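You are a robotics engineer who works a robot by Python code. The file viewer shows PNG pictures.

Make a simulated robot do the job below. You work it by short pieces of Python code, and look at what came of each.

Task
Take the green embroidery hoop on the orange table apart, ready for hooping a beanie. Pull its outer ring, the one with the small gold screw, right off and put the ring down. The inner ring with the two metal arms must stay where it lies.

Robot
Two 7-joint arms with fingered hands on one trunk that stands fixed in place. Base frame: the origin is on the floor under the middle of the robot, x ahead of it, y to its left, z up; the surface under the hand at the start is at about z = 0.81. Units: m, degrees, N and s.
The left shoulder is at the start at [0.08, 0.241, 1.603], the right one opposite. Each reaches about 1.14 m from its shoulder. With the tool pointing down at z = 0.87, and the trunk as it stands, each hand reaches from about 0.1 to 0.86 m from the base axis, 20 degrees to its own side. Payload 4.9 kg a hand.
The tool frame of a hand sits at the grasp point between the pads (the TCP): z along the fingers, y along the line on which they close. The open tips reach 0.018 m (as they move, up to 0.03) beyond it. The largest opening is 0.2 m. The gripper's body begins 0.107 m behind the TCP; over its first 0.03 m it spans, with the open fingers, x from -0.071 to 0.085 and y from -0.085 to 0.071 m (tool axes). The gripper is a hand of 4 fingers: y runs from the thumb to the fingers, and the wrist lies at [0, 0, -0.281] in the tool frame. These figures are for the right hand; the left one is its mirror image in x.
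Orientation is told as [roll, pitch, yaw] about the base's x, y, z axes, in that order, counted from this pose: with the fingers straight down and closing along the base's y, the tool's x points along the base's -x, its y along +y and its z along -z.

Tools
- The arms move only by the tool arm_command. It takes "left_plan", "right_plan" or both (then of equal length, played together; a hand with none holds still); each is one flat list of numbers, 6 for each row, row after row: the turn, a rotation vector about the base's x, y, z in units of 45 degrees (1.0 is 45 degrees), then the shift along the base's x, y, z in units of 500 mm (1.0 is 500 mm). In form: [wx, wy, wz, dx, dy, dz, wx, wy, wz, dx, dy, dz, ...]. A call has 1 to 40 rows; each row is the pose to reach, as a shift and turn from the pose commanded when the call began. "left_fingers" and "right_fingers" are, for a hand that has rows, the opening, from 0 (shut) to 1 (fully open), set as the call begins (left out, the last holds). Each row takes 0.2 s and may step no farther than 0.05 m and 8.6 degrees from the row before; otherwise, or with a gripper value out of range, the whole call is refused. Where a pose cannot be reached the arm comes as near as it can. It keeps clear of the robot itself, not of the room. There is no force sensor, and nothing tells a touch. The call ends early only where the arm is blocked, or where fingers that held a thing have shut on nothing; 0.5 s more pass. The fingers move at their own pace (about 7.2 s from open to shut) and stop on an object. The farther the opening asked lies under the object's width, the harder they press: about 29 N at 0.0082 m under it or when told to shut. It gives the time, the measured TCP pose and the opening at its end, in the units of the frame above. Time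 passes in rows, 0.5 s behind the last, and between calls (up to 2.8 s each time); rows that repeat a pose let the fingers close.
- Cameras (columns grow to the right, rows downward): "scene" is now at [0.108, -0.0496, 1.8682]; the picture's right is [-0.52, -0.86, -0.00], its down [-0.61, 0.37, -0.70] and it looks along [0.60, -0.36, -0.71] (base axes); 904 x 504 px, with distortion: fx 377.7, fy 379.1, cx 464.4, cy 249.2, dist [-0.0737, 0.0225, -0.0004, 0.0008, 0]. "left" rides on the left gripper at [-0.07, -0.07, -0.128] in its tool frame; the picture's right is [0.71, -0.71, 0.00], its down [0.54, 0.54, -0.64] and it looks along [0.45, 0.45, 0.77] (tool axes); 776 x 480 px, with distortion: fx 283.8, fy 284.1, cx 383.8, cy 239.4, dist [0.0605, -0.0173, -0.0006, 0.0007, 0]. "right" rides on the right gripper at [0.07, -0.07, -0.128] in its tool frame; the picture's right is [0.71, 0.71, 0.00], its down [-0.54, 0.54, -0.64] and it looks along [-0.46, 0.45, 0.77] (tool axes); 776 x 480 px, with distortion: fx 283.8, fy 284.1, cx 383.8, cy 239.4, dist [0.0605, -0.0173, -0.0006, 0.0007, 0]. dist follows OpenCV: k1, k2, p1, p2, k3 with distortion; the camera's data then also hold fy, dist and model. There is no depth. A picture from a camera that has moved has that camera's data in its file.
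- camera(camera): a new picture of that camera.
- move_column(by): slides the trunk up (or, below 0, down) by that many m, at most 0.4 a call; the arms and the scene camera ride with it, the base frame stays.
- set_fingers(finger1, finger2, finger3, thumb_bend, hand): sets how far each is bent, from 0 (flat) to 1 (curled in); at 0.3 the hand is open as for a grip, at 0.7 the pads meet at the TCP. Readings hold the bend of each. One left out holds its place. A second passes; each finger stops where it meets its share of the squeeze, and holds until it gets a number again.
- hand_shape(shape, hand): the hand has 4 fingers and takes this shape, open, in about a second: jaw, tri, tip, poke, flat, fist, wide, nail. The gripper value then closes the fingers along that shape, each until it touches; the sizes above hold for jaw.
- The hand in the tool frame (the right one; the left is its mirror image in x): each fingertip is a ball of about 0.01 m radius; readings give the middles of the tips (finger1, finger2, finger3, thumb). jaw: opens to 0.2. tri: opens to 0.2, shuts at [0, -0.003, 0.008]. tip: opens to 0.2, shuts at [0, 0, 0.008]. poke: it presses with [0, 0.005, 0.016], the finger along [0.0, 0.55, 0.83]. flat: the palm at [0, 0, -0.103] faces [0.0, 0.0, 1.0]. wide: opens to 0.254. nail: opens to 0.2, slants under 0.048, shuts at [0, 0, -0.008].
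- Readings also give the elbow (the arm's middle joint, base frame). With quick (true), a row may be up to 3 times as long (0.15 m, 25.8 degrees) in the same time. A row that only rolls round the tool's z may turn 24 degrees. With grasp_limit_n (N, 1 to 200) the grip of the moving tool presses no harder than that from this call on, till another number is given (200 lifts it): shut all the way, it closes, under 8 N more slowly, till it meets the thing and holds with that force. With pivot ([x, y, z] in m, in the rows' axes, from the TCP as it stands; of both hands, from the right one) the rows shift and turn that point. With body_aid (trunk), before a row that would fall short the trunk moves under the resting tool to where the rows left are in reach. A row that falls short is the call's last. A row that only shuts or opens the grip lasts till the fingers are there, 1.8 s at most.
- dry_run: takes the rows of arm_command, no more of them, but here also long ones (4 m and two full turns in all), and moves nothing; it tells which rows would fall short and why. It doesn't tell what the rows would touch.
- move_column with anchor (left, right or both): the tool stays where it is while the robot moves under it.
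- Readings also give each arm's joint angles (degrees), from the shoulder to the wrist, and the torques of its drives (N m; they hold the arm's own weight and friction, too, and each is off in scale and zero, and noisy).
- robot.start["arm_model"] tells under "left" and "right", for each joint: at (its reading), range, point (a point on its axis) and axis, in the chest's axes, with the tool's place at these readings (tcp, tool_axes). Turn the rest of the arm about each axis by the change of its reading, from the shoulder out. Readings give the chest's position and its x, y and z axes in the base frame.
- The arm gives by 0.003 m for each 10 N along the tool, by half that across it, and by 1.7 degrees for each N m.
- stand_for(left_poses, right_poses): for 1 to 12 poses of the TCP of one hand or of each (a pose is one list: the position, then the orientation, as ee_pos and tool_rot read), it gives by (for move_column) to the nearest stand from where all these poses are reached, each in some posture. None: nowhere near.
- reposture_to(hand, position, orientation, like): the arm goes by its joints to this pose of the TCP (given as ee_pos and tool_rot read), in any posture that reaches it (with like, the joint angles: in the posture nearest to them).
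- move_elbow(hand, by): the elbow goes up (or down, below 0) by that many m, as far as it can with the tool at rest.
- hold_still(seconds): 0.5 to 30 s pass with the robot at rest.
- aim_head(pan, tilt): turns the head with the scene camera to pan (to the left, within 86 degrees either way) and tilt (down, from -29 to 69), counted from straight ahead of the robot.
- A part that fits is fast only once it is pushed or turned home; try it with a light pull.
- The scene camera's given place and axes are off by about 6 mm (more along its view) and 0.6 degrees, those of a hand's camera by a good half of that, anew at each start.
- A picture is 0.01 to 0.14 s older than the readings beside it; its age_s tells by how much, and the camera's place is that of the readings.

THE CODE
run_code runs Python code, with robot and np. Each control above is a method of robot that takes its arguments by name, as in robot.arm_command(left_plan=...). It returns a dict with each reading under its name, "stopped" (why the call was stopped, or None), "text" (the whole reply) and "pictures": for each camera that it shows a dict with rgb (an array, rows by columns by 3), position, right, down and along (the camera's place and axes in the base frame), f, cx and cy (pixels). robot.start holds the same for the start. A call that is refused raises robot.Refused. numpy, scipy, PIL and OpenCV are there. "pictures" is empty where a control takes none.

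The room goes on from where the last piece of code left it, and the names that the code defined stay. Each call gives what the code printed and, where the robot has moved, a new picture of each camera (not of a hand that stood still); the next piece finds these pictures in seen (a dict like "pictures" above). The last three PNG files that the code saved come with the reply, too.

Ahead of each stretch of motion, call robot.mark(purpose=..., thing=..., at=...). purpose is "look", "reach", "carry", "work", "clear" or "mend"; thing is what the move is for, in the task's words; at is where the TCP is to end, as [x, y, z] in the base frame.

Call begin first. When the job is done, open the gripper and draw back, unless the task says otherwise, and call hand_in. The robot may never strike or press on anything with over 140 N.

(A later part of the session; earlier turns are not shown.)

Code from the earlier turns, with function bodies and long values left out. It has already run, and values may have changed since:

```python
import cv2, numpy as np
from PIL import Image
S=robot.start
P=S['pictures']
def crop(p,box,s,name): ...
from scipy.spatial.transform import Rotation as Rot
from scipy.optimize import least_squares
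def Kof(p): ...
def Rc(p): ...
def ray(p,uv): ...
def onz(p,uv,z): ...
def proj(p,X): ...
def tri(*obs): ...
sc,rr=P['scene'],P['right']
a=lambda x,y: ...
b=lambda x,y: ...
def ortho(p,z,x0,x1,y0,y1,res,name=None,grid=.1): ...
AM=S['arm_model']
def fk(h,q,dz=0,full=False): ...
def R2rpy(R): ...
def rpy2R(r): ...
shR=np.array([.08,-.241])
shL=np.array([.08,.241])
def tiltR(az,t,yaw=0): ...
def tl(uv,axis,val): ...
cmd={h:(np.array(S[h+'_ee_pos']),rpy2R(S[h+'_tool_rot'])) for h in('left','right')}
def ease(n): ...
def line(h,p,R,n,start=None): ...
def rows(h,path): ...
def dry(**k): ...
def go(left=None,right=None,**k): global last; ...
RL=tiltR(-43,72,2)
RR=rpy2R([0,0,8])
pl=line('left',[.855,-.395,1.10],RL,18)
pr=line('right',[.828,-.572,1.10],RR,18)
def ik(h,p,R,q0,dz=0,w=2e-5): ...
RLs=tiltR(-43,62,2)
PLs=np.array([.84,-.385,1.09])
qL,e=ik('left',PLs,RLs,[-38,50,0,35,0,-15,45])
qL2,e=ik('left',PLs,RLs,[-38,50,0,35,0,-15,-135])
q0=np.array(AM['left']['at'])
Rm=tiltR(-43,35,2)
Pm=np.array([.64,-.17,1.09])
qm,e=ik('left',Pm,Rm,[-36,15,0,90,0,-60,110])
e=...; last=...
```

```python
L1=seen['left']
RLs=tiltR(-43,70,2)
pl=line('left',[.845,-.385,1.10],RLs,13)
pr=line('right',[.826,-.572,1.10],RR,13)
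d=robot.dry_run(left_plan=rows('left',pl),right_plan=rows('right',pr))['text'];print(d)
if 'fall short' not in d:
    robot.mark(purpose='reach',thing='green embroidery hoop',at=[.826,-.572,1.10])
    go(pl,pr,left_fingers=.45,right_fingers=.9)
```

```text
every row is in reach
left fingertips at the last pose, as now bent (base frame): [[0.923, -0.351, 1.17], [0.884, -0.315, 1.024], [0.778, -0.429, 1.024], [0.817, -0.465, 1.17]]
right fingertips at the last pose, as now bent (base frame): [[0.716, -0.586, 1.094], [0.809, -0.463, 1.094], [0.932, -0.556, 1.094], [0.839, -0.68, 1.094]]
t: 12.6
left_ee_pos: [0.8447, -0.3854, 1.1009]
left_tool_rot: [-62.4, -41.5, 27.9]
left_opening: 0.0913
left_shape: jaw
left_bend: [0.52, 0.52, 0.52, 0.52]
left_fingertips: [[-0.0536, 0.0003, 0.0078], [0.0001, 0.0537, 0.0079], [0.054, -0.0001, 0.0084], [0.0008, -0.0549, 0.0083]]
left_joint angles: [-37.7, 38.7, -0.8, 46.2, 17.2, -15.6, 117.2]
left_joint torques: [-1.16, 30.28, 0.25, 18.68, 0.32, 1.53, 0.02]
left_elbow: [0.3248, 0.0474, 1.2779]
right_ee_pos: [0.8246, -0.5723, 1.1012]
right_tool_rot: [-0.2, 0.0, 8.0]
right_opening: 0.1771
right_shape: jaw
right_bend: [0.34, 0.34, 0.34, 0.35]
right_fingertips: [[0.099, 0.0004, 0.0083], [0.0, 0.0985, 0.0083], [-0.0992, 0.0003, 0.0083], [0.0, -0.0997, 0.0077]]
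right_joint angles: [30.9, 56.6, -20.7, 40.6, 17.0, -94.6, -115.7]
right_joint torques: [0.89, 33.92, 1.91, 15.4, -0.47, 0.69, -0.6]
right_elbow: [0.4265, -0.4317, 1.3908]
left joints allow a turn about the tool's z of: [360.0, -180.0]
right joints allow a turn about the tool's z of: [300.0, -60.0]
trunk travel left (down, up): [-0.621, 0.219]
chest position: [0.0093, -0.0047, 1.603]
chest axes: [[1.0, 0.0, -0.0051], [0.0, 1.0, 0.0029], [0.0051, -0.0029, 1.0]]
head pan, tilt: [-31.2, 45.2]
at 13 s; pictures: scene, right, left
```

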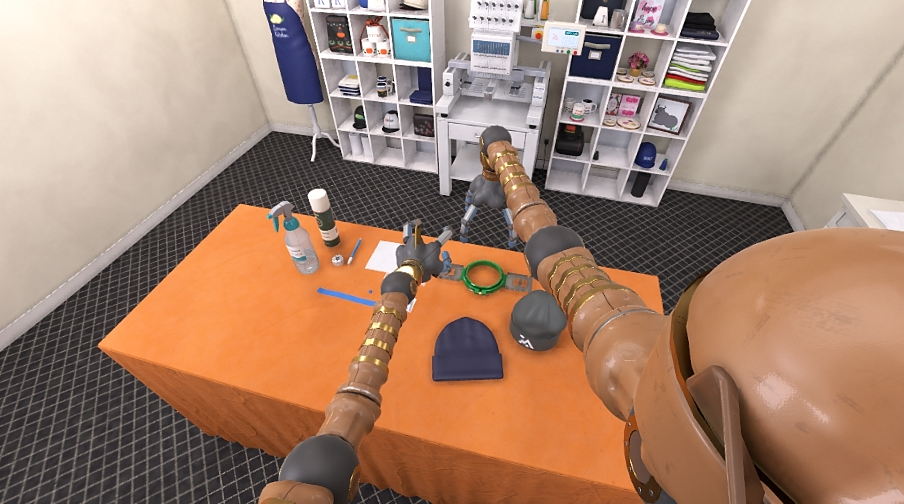

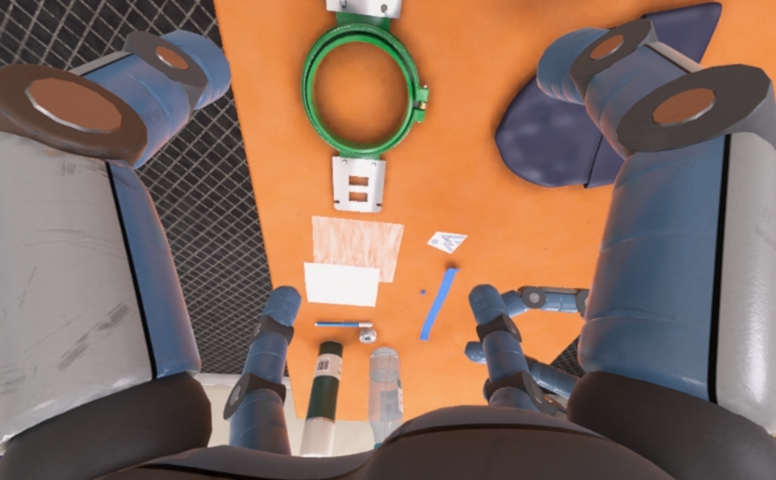

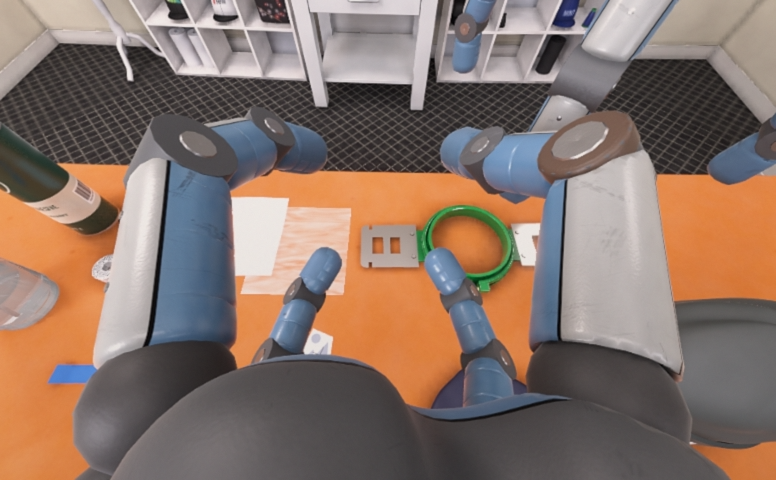

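```python
R2_,L2,S2=seen['right'],seen['left'],seen['scene'];rd2=last
def tlh(h,p,rd,uv,axis,val):
    Rt=rpy2R(rd[h+'_tool_rot']);Tt=np.array(rd[h+'_ee_pos'])
    d=Rt.T@ray(p,uv);o=Rt.T@(p['position']-Tt);return o+d*(val-o[axis])/d[axis]
print('L thumb distal',tlh('left',L2,rd2,(484,142),0,-.0105),'mid',tlh('left',L2,rd2,(580,141),0,-.012))
print('L f1 distal',tlh('left',L2,rd2,(273,124),1,-.0105),'mid',tlh('left',L2,rd2,(197,143),1,-.012))
print('L f3 distal',tlh('left',L2,rd2,(473,290),1,-.0105),'mid',tlh('left',L2,rd2,(505,359),1,-.012))
print('open: L f1 distal',tlh('left',P['left'],S,(173,53),1,-.0105),'mid',tlh('left',P['left'],S,(144,124),1,-.012))
print('R thumb distal',tlh('right',R2_,rd2,(173,57),0,.0105),'mid',tlh('right',R2_,rd2,(74,105),0,.012))
crop(R2_,(285,0,445,220),5,'a.png')
crop(L2,(350,190,550,310),6,'b.png')
crop(R2_,(455,270,605,410),6,'c.png')
```

```text
L thumb distal [-0.0105 -0.0667 -0.0176] mid [-0.012  -0.0847 -0.0534]
L f1 distal [-0.0723 -0.0105 -0.009 ] mid [-0.0825 -0.012  -0.0503]
L f3 distal [ 0.0694 -0.0105 -0.0109] mid [ 0.078  -0.012  -0.0523]
open: L f1 distal [-0.1072 -0.0105 -0.0163] mid [-0.0933 -0.012  -0.0562]
R thumb distal [ 0.0105 -0.1063 -0.018 ] mid [ 0.012  -0.1021 -0.063 ]
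at 13 s; pictures: a.png, b.png, c.png
```

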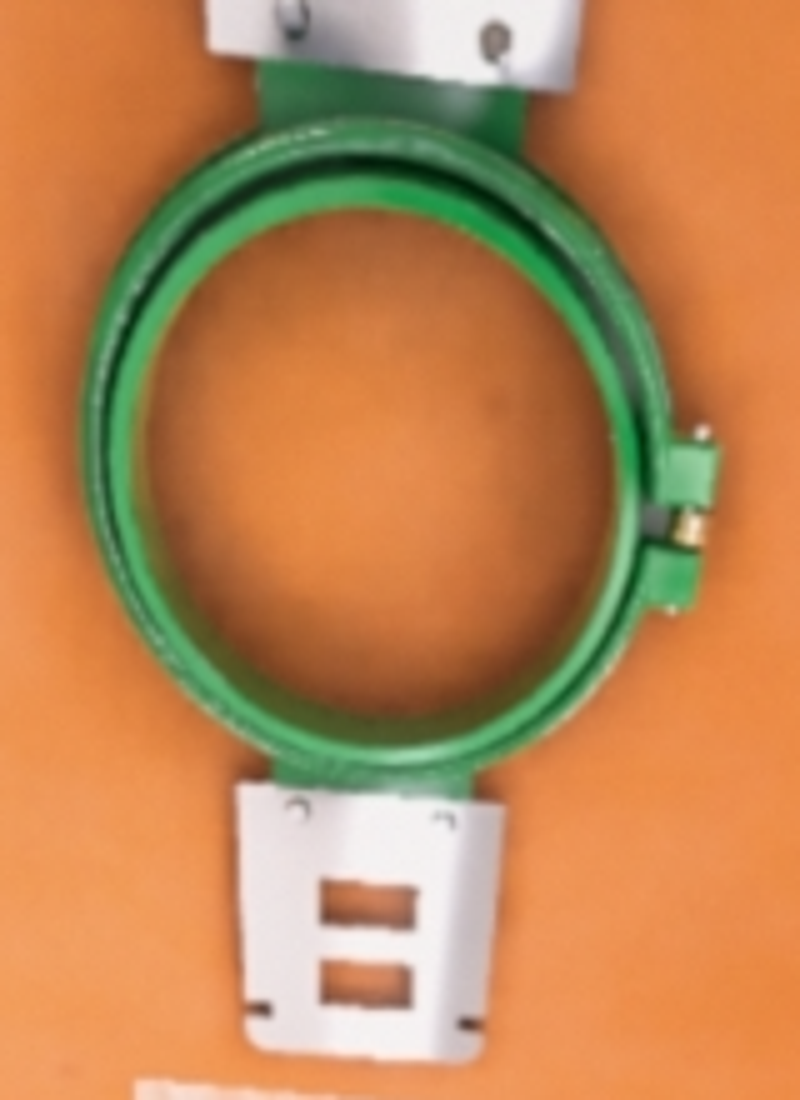

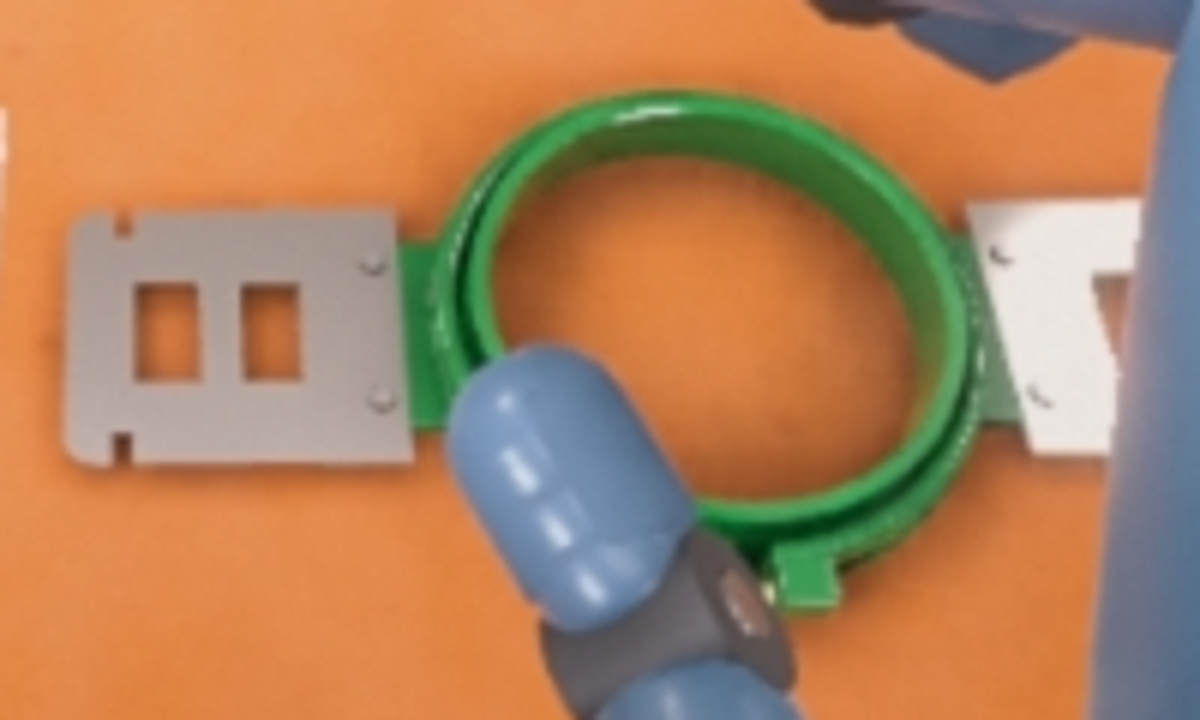

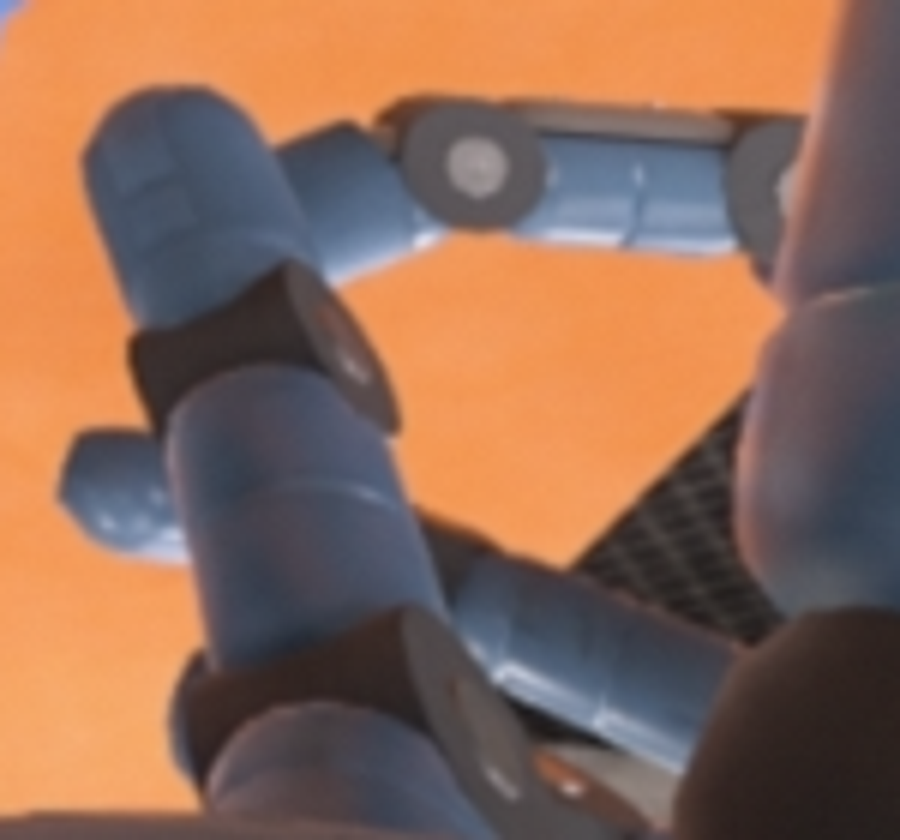

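```python
a=lambda x,y:(285+x/5-.5,0+y/5-.5)
b=lambda x,y:(350+x/6-.5,190+y/6-.5)
c=lambda x,y:(190+x/6-.5,175+y/6-.5)
for n,u,v in [('L hole in',a(368,905),b(271,332)),('L hole out',a(366,984),b(168,332)),('L far in',a(237,782),b(393,209)),('L near in',a(505,804),b(414,462)),('L rivet far',a(298,810),b(373,264)),('L rivet near',a(444,823),b(382,400)),('R far in',a(208,49),b(966,203)),('R near in',a(575,92),b(1033,455))]:
    print(n,*tri((R2_,u),(L2,v)))
print('R far in',tri((R2_,a(208,49)),(rr,c(226,407))),'R near in',tri((R2_,a(575,92)),(rr,c(523,396))))
print('paper',tri((R2_,(312,216)),(L2,(350.5,208))))
print('screw',tri((R2_,a(689,527)),(rr,c(738,612))))
```

```text
L hole in [ 0.9361 -0.4984  0.8131] [0.0014, 0.0014]
L hole out [ 0.9554 -0.4767  0.8143] [0.0015, 0.0015]
L far in [ 0.9415 -0.5537  0.8125] [0.0014, 0.0014]
L near in [ 0.8806 -0.4992  0.8123] [0.0019, 0.0019]
L rivet far [ 0.9325 -0.536   0.8124] [0.0013, 0.0013]
L rivet near [ 0.8993 -0.5059  0.8132] [0.0019, 0.0019]
R far in [ 0.8291 -0.6805  0.8085] [0.0015, 0.0015]
R near in [ 0.7683 -0.6249  0.8088] [0.0029, 0.0029]
R far in (array([ 0.8256, -0.6793,  0.8213]), [0.0002, 0.0002]) R near in (array([ 0.7653, -0.6252,  0.8217]), [0.0005, 0.0005])
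paper (array([ 1.0477, -0.4933,  0.8118]), [0.0009, 0.0009])
screw (array([ 0.7909, -0.535 ,  0.8258]), [0.0011, 0.0011])
at 13 s; pictures: none, as the robot has not moved
```

```python
robot.mark(purpose='reach',thing='green embroidery hoop',at=[.826,-.572,.95])
last=robot.move_column(by=-.15);print(last['text'])
for h in cmd: cmd[h]=(cmd[h][0]-[0,0,.15],cmd[h][1])
```

```text
t: 15.1
left_ee_pos: [0.8443, -0.3858, 0.9502]
left_tool_rot: [-62.9, -41.7, 28.0]
left_opening: 0.0913
left_shape: jaw
left_bend: [0.52, 0.52, 0.52, 0.52]
left_fingertips: [[-0.0536, 0.0003, 0.0078], [0.0001, 0.0537, 0.0079], [0.054, -0.0001, 0.0084], [0.0008, -0.0549, 0.0083]]
left_joint angles: [-37.3, 38.8, -1.6, 45.7, 17.6, -14.8, 117.3]
left_joint torques: [-0.25, 30.98, -0.37, 19.65, 0.47, 1.52, -0.01]
left_elbow: [0.3307, 0.0486, 1.127]
right_ee_pos: [0.8246, -0.5728, 0.9511]
right_tool_rot: [-0.2, 0.0, 8.0]
right_opening: 0.1771
right_shape: jaw
right_bend: [0.34, 0.34, 0.34, 0.35]
right_fingertips: [[0.099, 0.0004, 0.0083], [0.0, 0.0985, 0.0083], [-0.0992, 0.0003, 0.0083], [0.0, -0.0997, 0.0077]]
right_joint angles: [30.9, 56.9, -20.8, 40.1, 17.1, -94.4, -115.8]
right_joint torques: [0.52, 33.92, 2.13, 15.74, -0.47, 0.67, -0.65]
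right_elbow: [0.4271, -0.4308, 1.242]
trunk travel left (down, up): [-0.471, 0.369]
chest position: [0.0081, -0.0041, 1.454]
chest axes: [[1.0, 0.0, -0.005], [0.0, 1.0, 0.0028], [0.005, -0.0028, 1.0]]
head pan, tilt: [-31.2, 45.2]
at 15 s; pictures: scene, right, left
```

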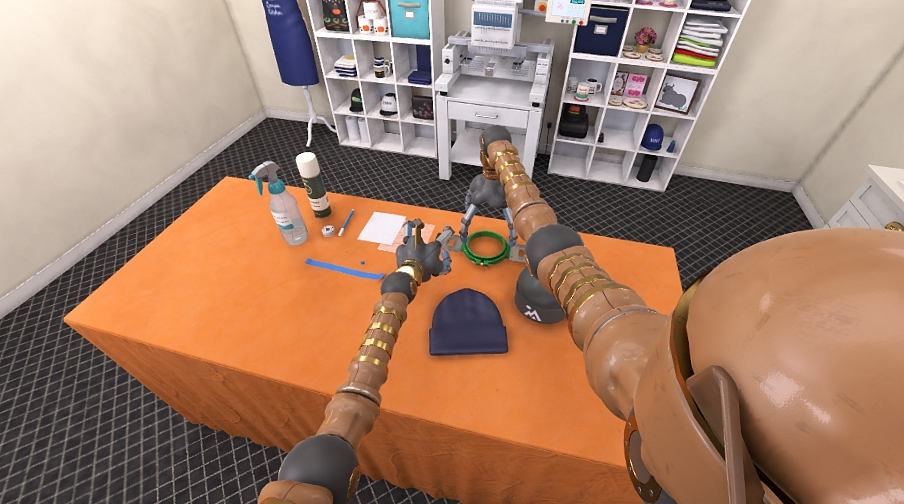

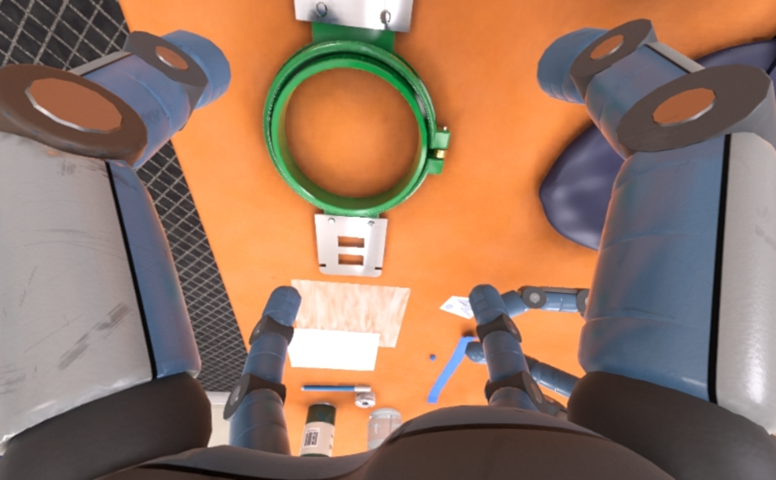

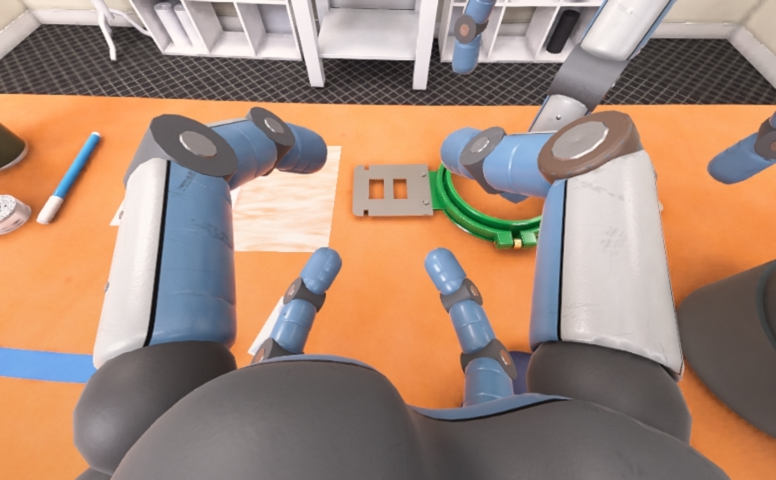

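```python
R3,L3,S3=seen['right'],seen['left'],seen['scene'];rd3=last
crop(R3,(250,0,470,300),4,'a.png')
crop(L3,(320,135,550,265),6,'b.png')
crop(S3,(440,215,540,280),10,'c.png')
```

```text
at 15 s; pictures: a.png, b.png, c.png
```

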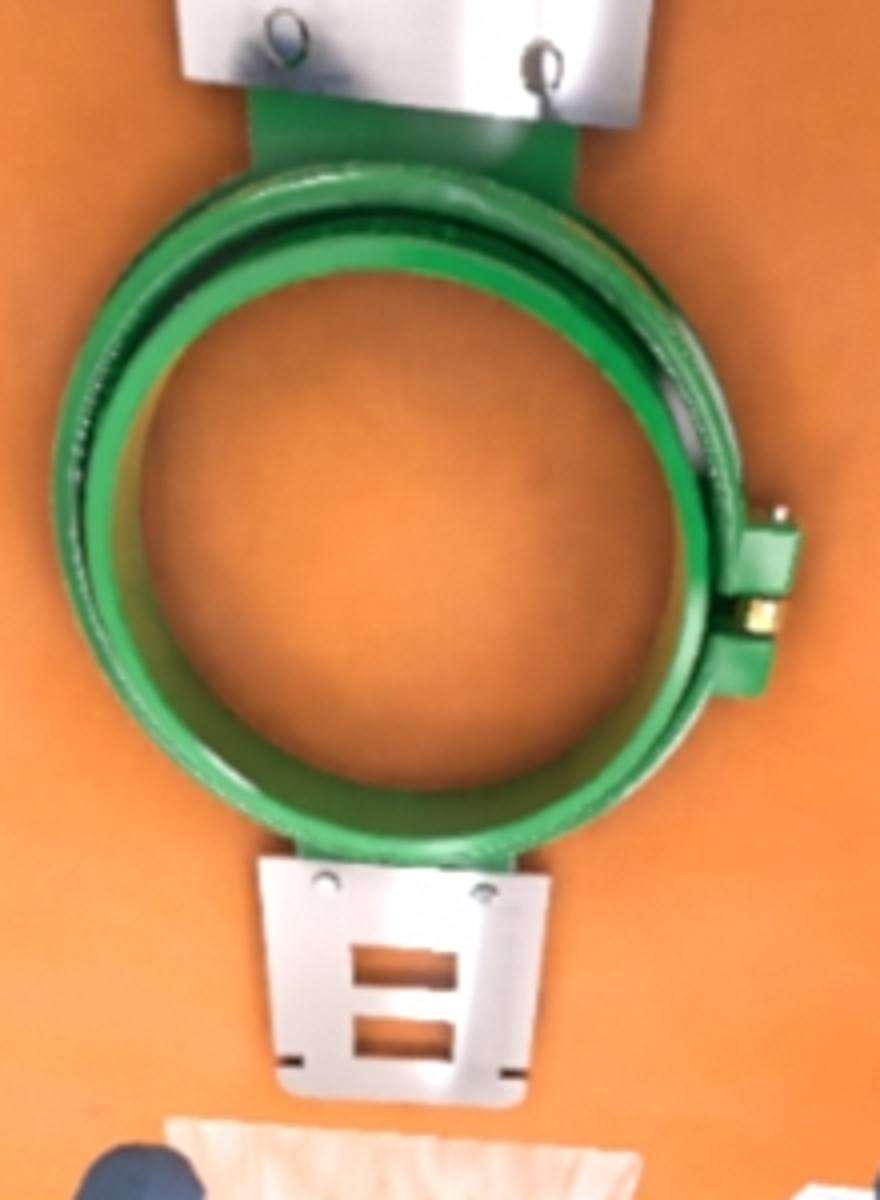

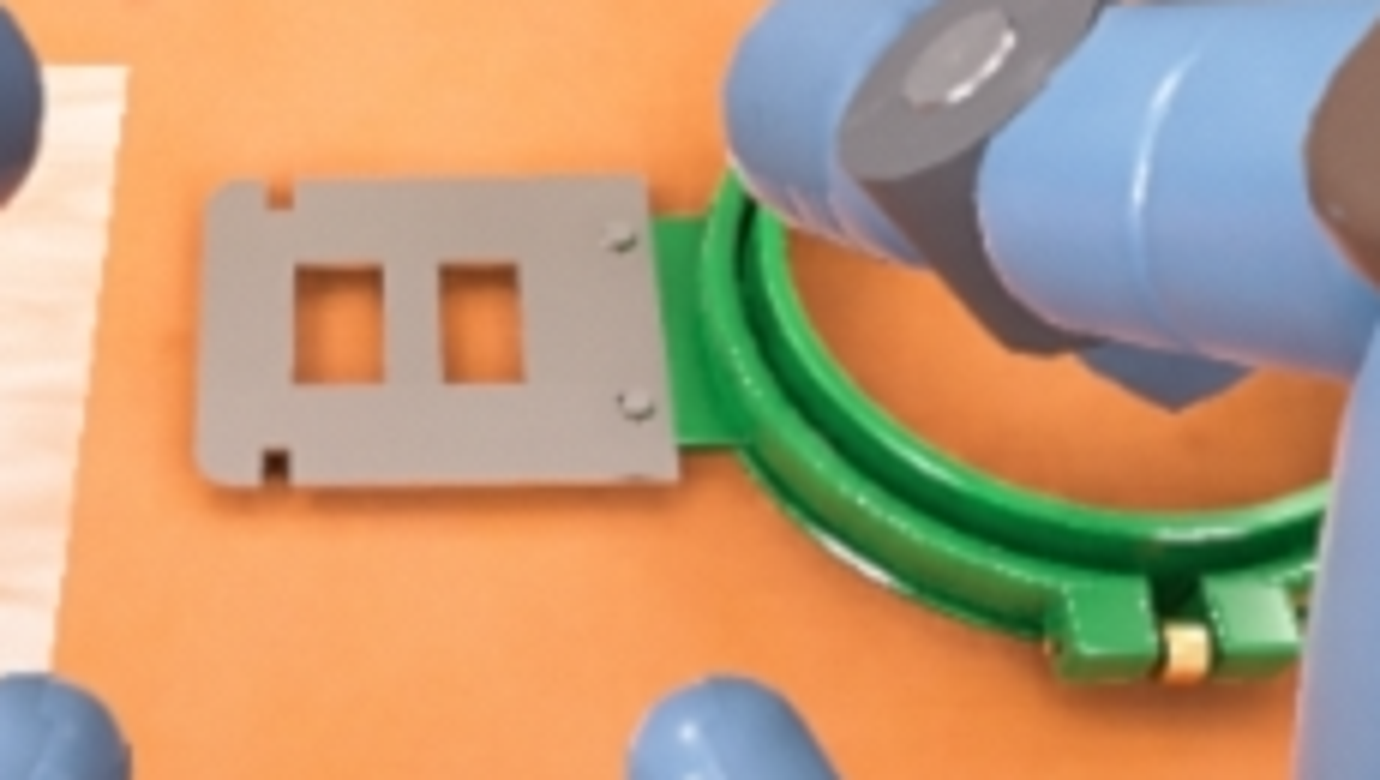

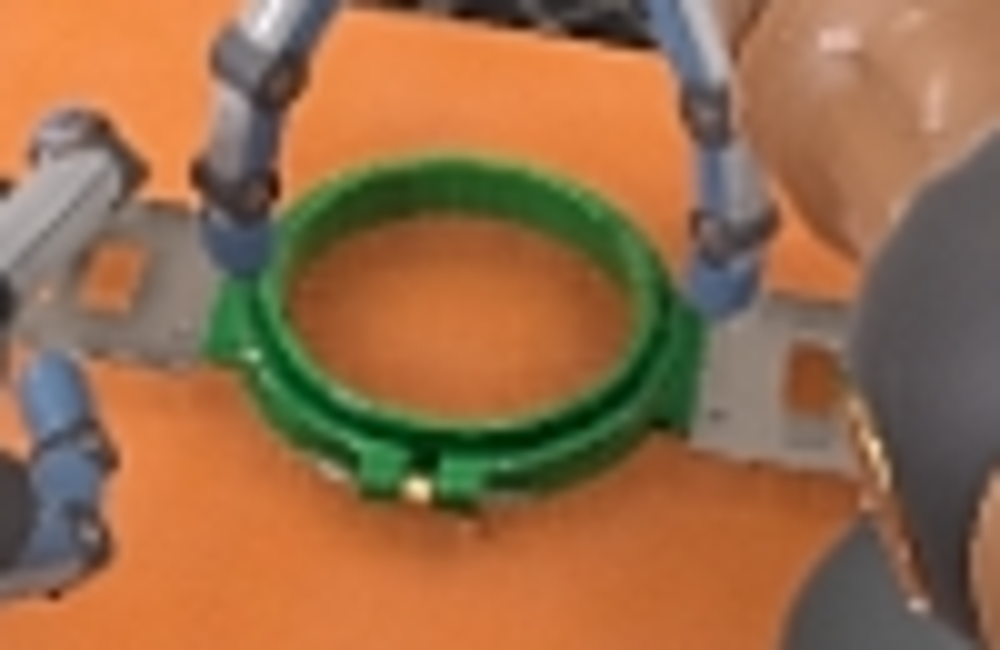

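```python
a3=lambda x,y:(250+x/4-.5,y/4-.5)
b3=lambda x,y:(320+x/6-.5,135+y/6-.5)
V={'R0':rr,'R2':R2_,'R3':R3,'L2':L2,'L3':L3}
OB={'Lhi':{'R2':a(368,905),'L2':b(271,332),'R3':a3(405,967),'L3':b3(482,323)},
'Lho':{'R2':a(366,984),'L2':b(168,332),'R3':a3(403,1038),'L3':b3(339,324)},
'Lfi':{'R2':a(237,782),'L2':b(393,209),'R3':a3(258,856),'L3':b3(644,174)},
'Lni':{'R2':a(505,804),'L2':b(414,462),'R3':a3(551,877),'L3':b3(681,481)},
'Lrf':{'R2':a(298,810),'L2':b(373,264),'R3':a3(326,882),'L3':b3(620,236)},
'Lrn':{'R2':a(444,823),'L2':b(382,400),'R3':a3(484,894),'L3':b3(637,404)},
'Lnn':{'R2':a(468,1023),'L2':b(122,448),'R3':a3(513,1073),'L3':b3(275,467),'R0':c(708,906)},
'Rfi':{'R2':a(208,49),'L2':b(966,203),'R3':a3(185,77),'R0':c(226,407)},
'Rni':{'R2':a(575,92),'L2':b(1033,455),'R3':a3(638,129),'R0':c(523,396)},
'screw':{'R2':a(689,527),'R3':a3(760,616),'L3':b3(1186,653),'R0':c(738,612)},
'paperF':{'R2':a(135,1080),'R3':a3(164,1119),'L3':b3(131,66),'L2':b(8,108)},
'lugRtop':{'R3':a3(767,563),'L3':b3(1252,615),'R0':c(710,592),'L2':b(808,578),'R2':a(690,477)},
'lugLtop':{'R3':a3(745,668),'L3':b3(1108,615),'R0':c(728,650),'R2':a(672,579)},
}
def adj(p,m):
    q=dict(p);R=Rc(p);U,_,Vt=np.linalg.svd(R);R=U@Vt
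    q['position']=p['position']+R.T@m[:3];R=Rot.from_rotvec(m[3:6]).as_matrix()@R
    q['right'],q['down'],q['along']=R;return q
names=list(OB)
X0=np.array([tri(*[(V[v],uv) for v,uv in OB[n].items()])[0] for n in names])
vs=list(V)
def cams(x):
    return {v:adj(V[v],(x[:6] if v[0]=='R' else x[6:12])+x[12+6*i:18+6*i]) for i,v in enumerate(vs)}
sg=np.array([.003,.003,.005,.006,.006,.006]);sv=np.array([.0004]*3+[.0012]*3)
NV=12+6*len(vs)
def res(x):
    Cc=cams(x);X=x[NV:].reshape(-1,3);r=[x[:6]/sg,x[6:12]/sg,(x[12:NV].reshape(-1,6)/sv).ravel()]
    for n,Xn in zip(names,X):
        for v,uv in OB[n].items(): r.append((proj(Cc[v],Xn)[0]-uv)/.35)
    z=[X[names.index(n)][2] for n in('Lhi','Lho','Lfi','Lni','Lnn','Rfi','Rni')];r.append((z-np.mean(z))/.0004)
    return np.concatenate(r)
s=least_squares(res,np.r_[np.zeros(NV),X0.ravel()],x_scale=.001)
print(s.cost,len(s.fun),s.x[:12]);cov=np.sqrt(np.diag(np.linalg.inv(s.jac.T@s.jac)))
for n,Xn,e in zip(names,s.x[NV:].reshape(-1,3),cov[NV:].reshape(-1,3)):print(n,Xn,e)
CC=cams(s.x)
def tips(rd,h): return np.array(rd[h+'_ee_pos'])+np.array(rd[h+'_fingertips'])@rpy2R(rd[h+'_tool_rot']).T
def sph(p,X,r=.01):
    d=X-p['position'];D=np.linalg.norm(d);d/=D;u=np.cross(d,[0,0,1.]);u/=np.linalg.norm(u);v=np.cross(d,u);t=np.linspace(0,6.283,40)[:,None]
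    return X+r*(np.cos(t)*u+np.sin(t)*v)
def over(p,box,sc_,name,curves):
    im=np.array(Image.fromarray(p['rgb']).crop(box).resize((int((box[2]-box[0])*sc_),int((box[3]-box[1])*sc_)),Image.BICUBIC))
    cols=[(255,0,0),(0,0,255),(255,255,0),(255,0,255),(0,255,255),(255,255,255)]
    for i,cv in enumerate(curves):
        for u in (proj(p,cv)+.5-box[:2])*sc_:
            if abs(u).max()<5000: cv2.circle(im,(int(u[0]),int(u[1])),1,cols[i%6],-1)
    Image.fromarray(im).save(name)
for v,nm in(('R3','a.png'),('L3','b.png')):
    over(CC[v],(0,0,776,400),2,nm,[sph(CC[v],t) for h in('left','right') for t in tips(rd3,h)])
```

```text
50.35682089147299 157 [-0.0025  0.0008  0.0048 -0.0001 -0.0066 -0.0067  0.0032  0.0012 -0.0044
  0.0024  0.      0.0051]
Lhi [ 0.9317 -0.4979  0.8166] [0.0025 0.0026 0.0032]
Lho [ 0.9513 -0.4762  0.8166] [0.0025 0.0026 0.0032]
Lfi [ 0.9371 -0.5524  0.8167] [0.0025 0.0026 0.0032]
Lni [ 0.877  -0.4985  0.8168] [0.0025 0.0025 0.0031]
Lrf [ 0.928  -0.5351  0.8172] [0.0025 0.0026 0.0032]
Lrn [ 0.8953 -0.5054  0.8175] [0.0025 0.0025 0.0032]
Lnn [ 0.9333 -0.4431  0.8166] [0.0025 0.0025 0.0032]
Rfi [ 0.8259 -0.676   0.8168] [0.0026 0.0027 0.0032]
Rni [ 0.7659 -0.6221  0.8168] [0.0025 0.0026 0.0031]
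screw [ 0.7912 -0.5323  0.8234] [0.0025 0.0025 0.0031]
paperF [ 1.0433 -0.4939  0.8124] [0.0027 0.0027 0.0033]
lugRtop [ 0.7852 -0.5439  0.8274] [0.0025 0.0025 0.0031]
lugLtop [ 0.8018 -0.5255  0.8274] [0.0025 0.0025 0.0031]
at 15 s; pictures: a.png, b.png
```

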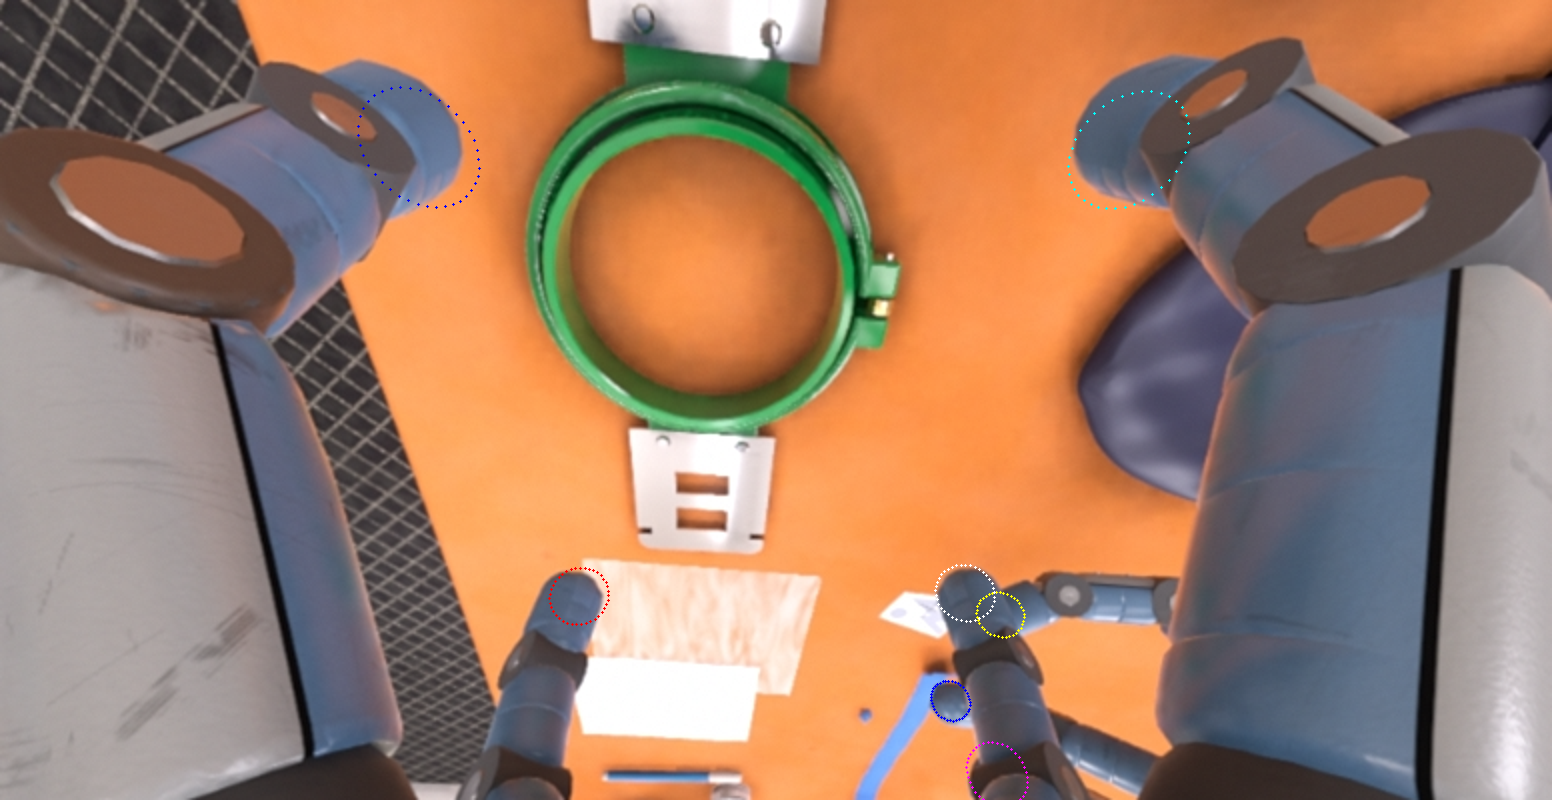

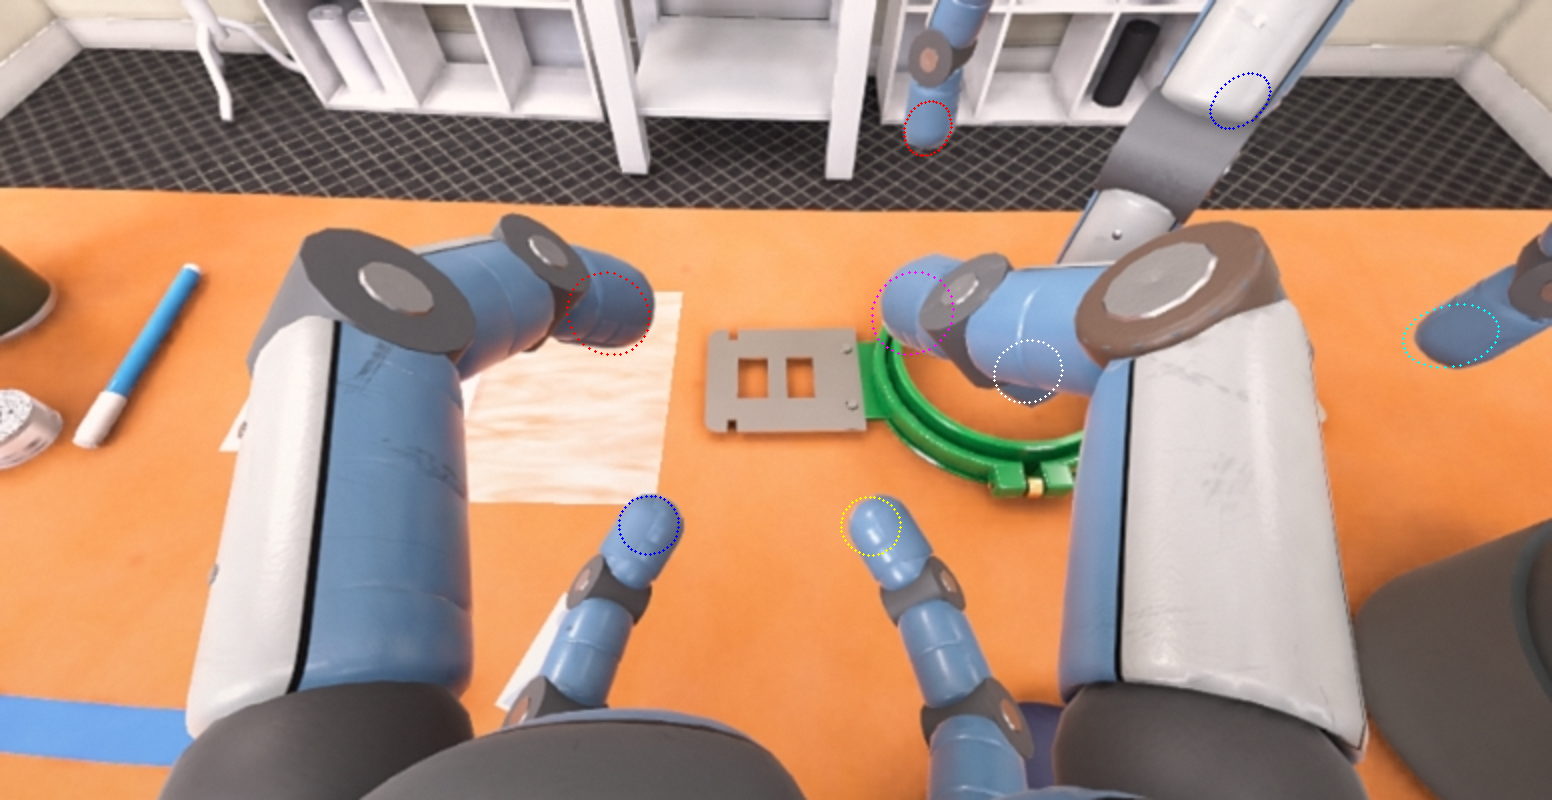

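```python
h2=lambda x,y:(x/2-.5,y/2-.5)
SIL=[('R3','right',3,[(462,130),(455,165),(448,100),(435,188)]),('R3','right',0,[(1074,150),(1082,112),(1085,182),(1110,198)]),
('R3','right',1,[(965,568),(938,592),(946,575),(990,582)]),('R3','right',2,[(572,571),(603,598),(595,578),(547,585)]),
('R3','left',1,[(930,700),(945,683),(945,722)]),
('L3','left',0,[(655,305),(645,275),(645,335),(612,348)]),('L3','left',3,[(881,305),(890,275),(890,333)]),
('L3','left',1,[(652,494),(683,522),(675,502),(627,505)]),('L3','left',2,[(880,495),(849,522),(858,503),(903,507)]),
('L3','right',2,[(928,149),(905,128),(950,128)]),('L3','right',0,[(1416,335),(1430,360),(1428,315)])]
DISC=[('R3','right',3,0,(343,114)),('R3','right',3,1,(150,208)),('R3','right',0,0,(1214,94)),('R3','right',0,1,(1367,214)),('R3','right',1,0,(1027,658)),('R3','right',2,0,(514,660)),
('L3','left',0,0,(545,249)),('L3','left',0,1,(396,287)),('L3','left',3,0,(959,289)),('L3','left',3,1,(1160,282)),('L3','left',1,0,(584,583)),('L3','left',2,0,(947,583))]
FD={'right':[(1,0),(0,1),(-1,0),(0,-1)],'left':[(-1,0),(0,1),(1,0),(0,-1)]}
def res2(x):
    r=[res(x[:-11])];e=x[-11:];Cc=cams(x)
    for v,h,i,pts in SIL:
        X=tips(rd3,h)[i]
        for u in pts:
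            d=ray(Cc[v],h2(*u));r.append([(np.linalg.norm(np.cross(X-Cc[v]['position'],d))-e[0])/.001])
    r.append([(e[0]-.01)/.0005])
    for v,h,i,j,u in DISC:
        k=3+(4 if h=='left' else 0)+2*j;f=np.array(FD[h][i],float);side=np.array([1 if h=='right' else -1,-1])*(f==0)
        X=np.array(rd3[h+'_ee_pos'])+rpy2R(rd3[h+'_tool_rot'])@np.r_[f*e[k]+side*e[1+j],e[k+1]]
        r.append((proj(Cc[v],X)[0]-h2(*u))/1.2)
    return np.concatenate(r)
s2=least_squares(res2,np.r_[s.x,.01,.0105,.012,.104,-.017,.098,-.06,.069,-.012,.082,-.052],x_scale=.001)
print(s2.cost,s2.x[:12],s2.x[-11:]);cov=np.sqrt(np.diag(np.linalg.inv(s2.jac.T@s2.jac)))
PT=dict(zip(names,s2.x[NV:-11].reshape(-1,3)))
for n,e in zip(names,cov[NV:-11].reshape(-1,3)):print(n,PT[n],e)
CC=cams(s2.x);MR,ML=s2.x[:6],s2.x[6:12]
Hc=(PT['Lfi']+PT['Lni']+PT['Rfi']+PT['Rni'])/4;e1=PT['Lfi']+PT['Lni']-PT['Rfi']-PT['Rni'];e1[2]=0;e1/=np.linalg.norm(e1);e2=np.array([-e1[1],e1[0],0]);ez=np.array([0,0,1.])
print(Hc,np.degrees(np.arctan2(e1[1],e1[0])))
hf=lambda X:(np.array(X)-Hc)@np.array([e1,e2,ez]).T
for n in names:print(n,hf(PT[n]))
def circ(r,z,c=None,n=90):
    t=np.linspace(0,2*np.pi,n)[:,None];return (Hc if c is None else c)+r*(np.cos(t)*e1+np.sin(t)*e2)+z*ez
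cs=[circ(.06,.021),circ(.066,.021),circ(.074,.0105),circ(.074,.0005),circ(.06,-.005)]
over(CC['R3'],(250,20,470,230),5,'a.png',cs);over(CC['L3'],(410,150,550,265),8,'b.png',cs);over(CC['R0'],(210,225,330,320),9,'c.png',cs)
```

```text
163.6302841810876 [-0.0022  0.0015  0.0086 -0.0013 -0.0079 -0.0069  0.0034  0.0022 -0.0027
  0.0048  0.005   0.0056] [     0.0099      0.011  -43469.53        0.1006     -0.0206  23881.2589
  49201.047       0.0689     -0.0165  10872.9492  57444.7659]
Lhi [ 0.9321 -0.4957  0.8145] [0.0004 0.0005 0.0007]
Lho [ 0.9517 -0.4741  0.8145] [0.0005 0.0005 0.0007]
Lfi [ 0.9376 -0.5501  0.8145] [0.0004 0.0005 0.0007]
Lni [ 0.8775 -0.4964  0.8147] [0.0004 0.0005 0.0007]
Lrf [ 0.9285 -0.5328  0.8151] [0.0004 0.0005 0.0008]
Lrn [ 0.8958 -0.5032  0.8155] [0.0004 0.0005 0.0008]
Lnn [ 0.9337 -0.4411  0.8145] [0.0004 0.0005 0.0007]
Rfi [ 0.8268 -0.6735  0.8146] [0.0004 0.0005 0.0007]
Rni [ 0.7669 -0.6197  0.8147] [0.0004 0.0004 0.0007]
screw [ 0.792  -0.5301  0.8215] [0.0004 0.0004 0.0007]
paperF [ 1.0437 -0.4915  0.81  ] [0.0008 0.0006 0.001 ]
lugRtop [ 0.7861 -0.5417  0.8255] [0.0003 0.0004 0.0006]
lugLtop [ 0.8026 -0.5234  0.8255] [0.0003 0.0004 0.0006]
[ 0.8522 -0.5849  0.8146] 48.091833208412545
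Lhi [ 0.1198  0.0001 -0.0002]
Lho [ 0.149  -0.0001 -0.0001]
Lfi [ 0.083  -0.0403 -0.0001]
Lni [0.0828 0.0403 0.0001]
Lrf [ 0.0898 -0.022   0.0004]
Lrn [0.0899 0.0221 0.0008]
Lnn [ 0.1615  0.0354 -0.0002]
Rfi [-0.0829 -0.0403 -0.0001]
Rni [-0.0829  0.0403  0.0001]
screw [0.0005 0.0814 0.0069]
paperF [ 0.1974 -0.0801 -0.0046]
lugRtop [-0.012   0.0781  0.0108]
lugLtop [0.0127 0.078  0.0109]
at 15 s; pictures: a.png, b.png, c.png
```

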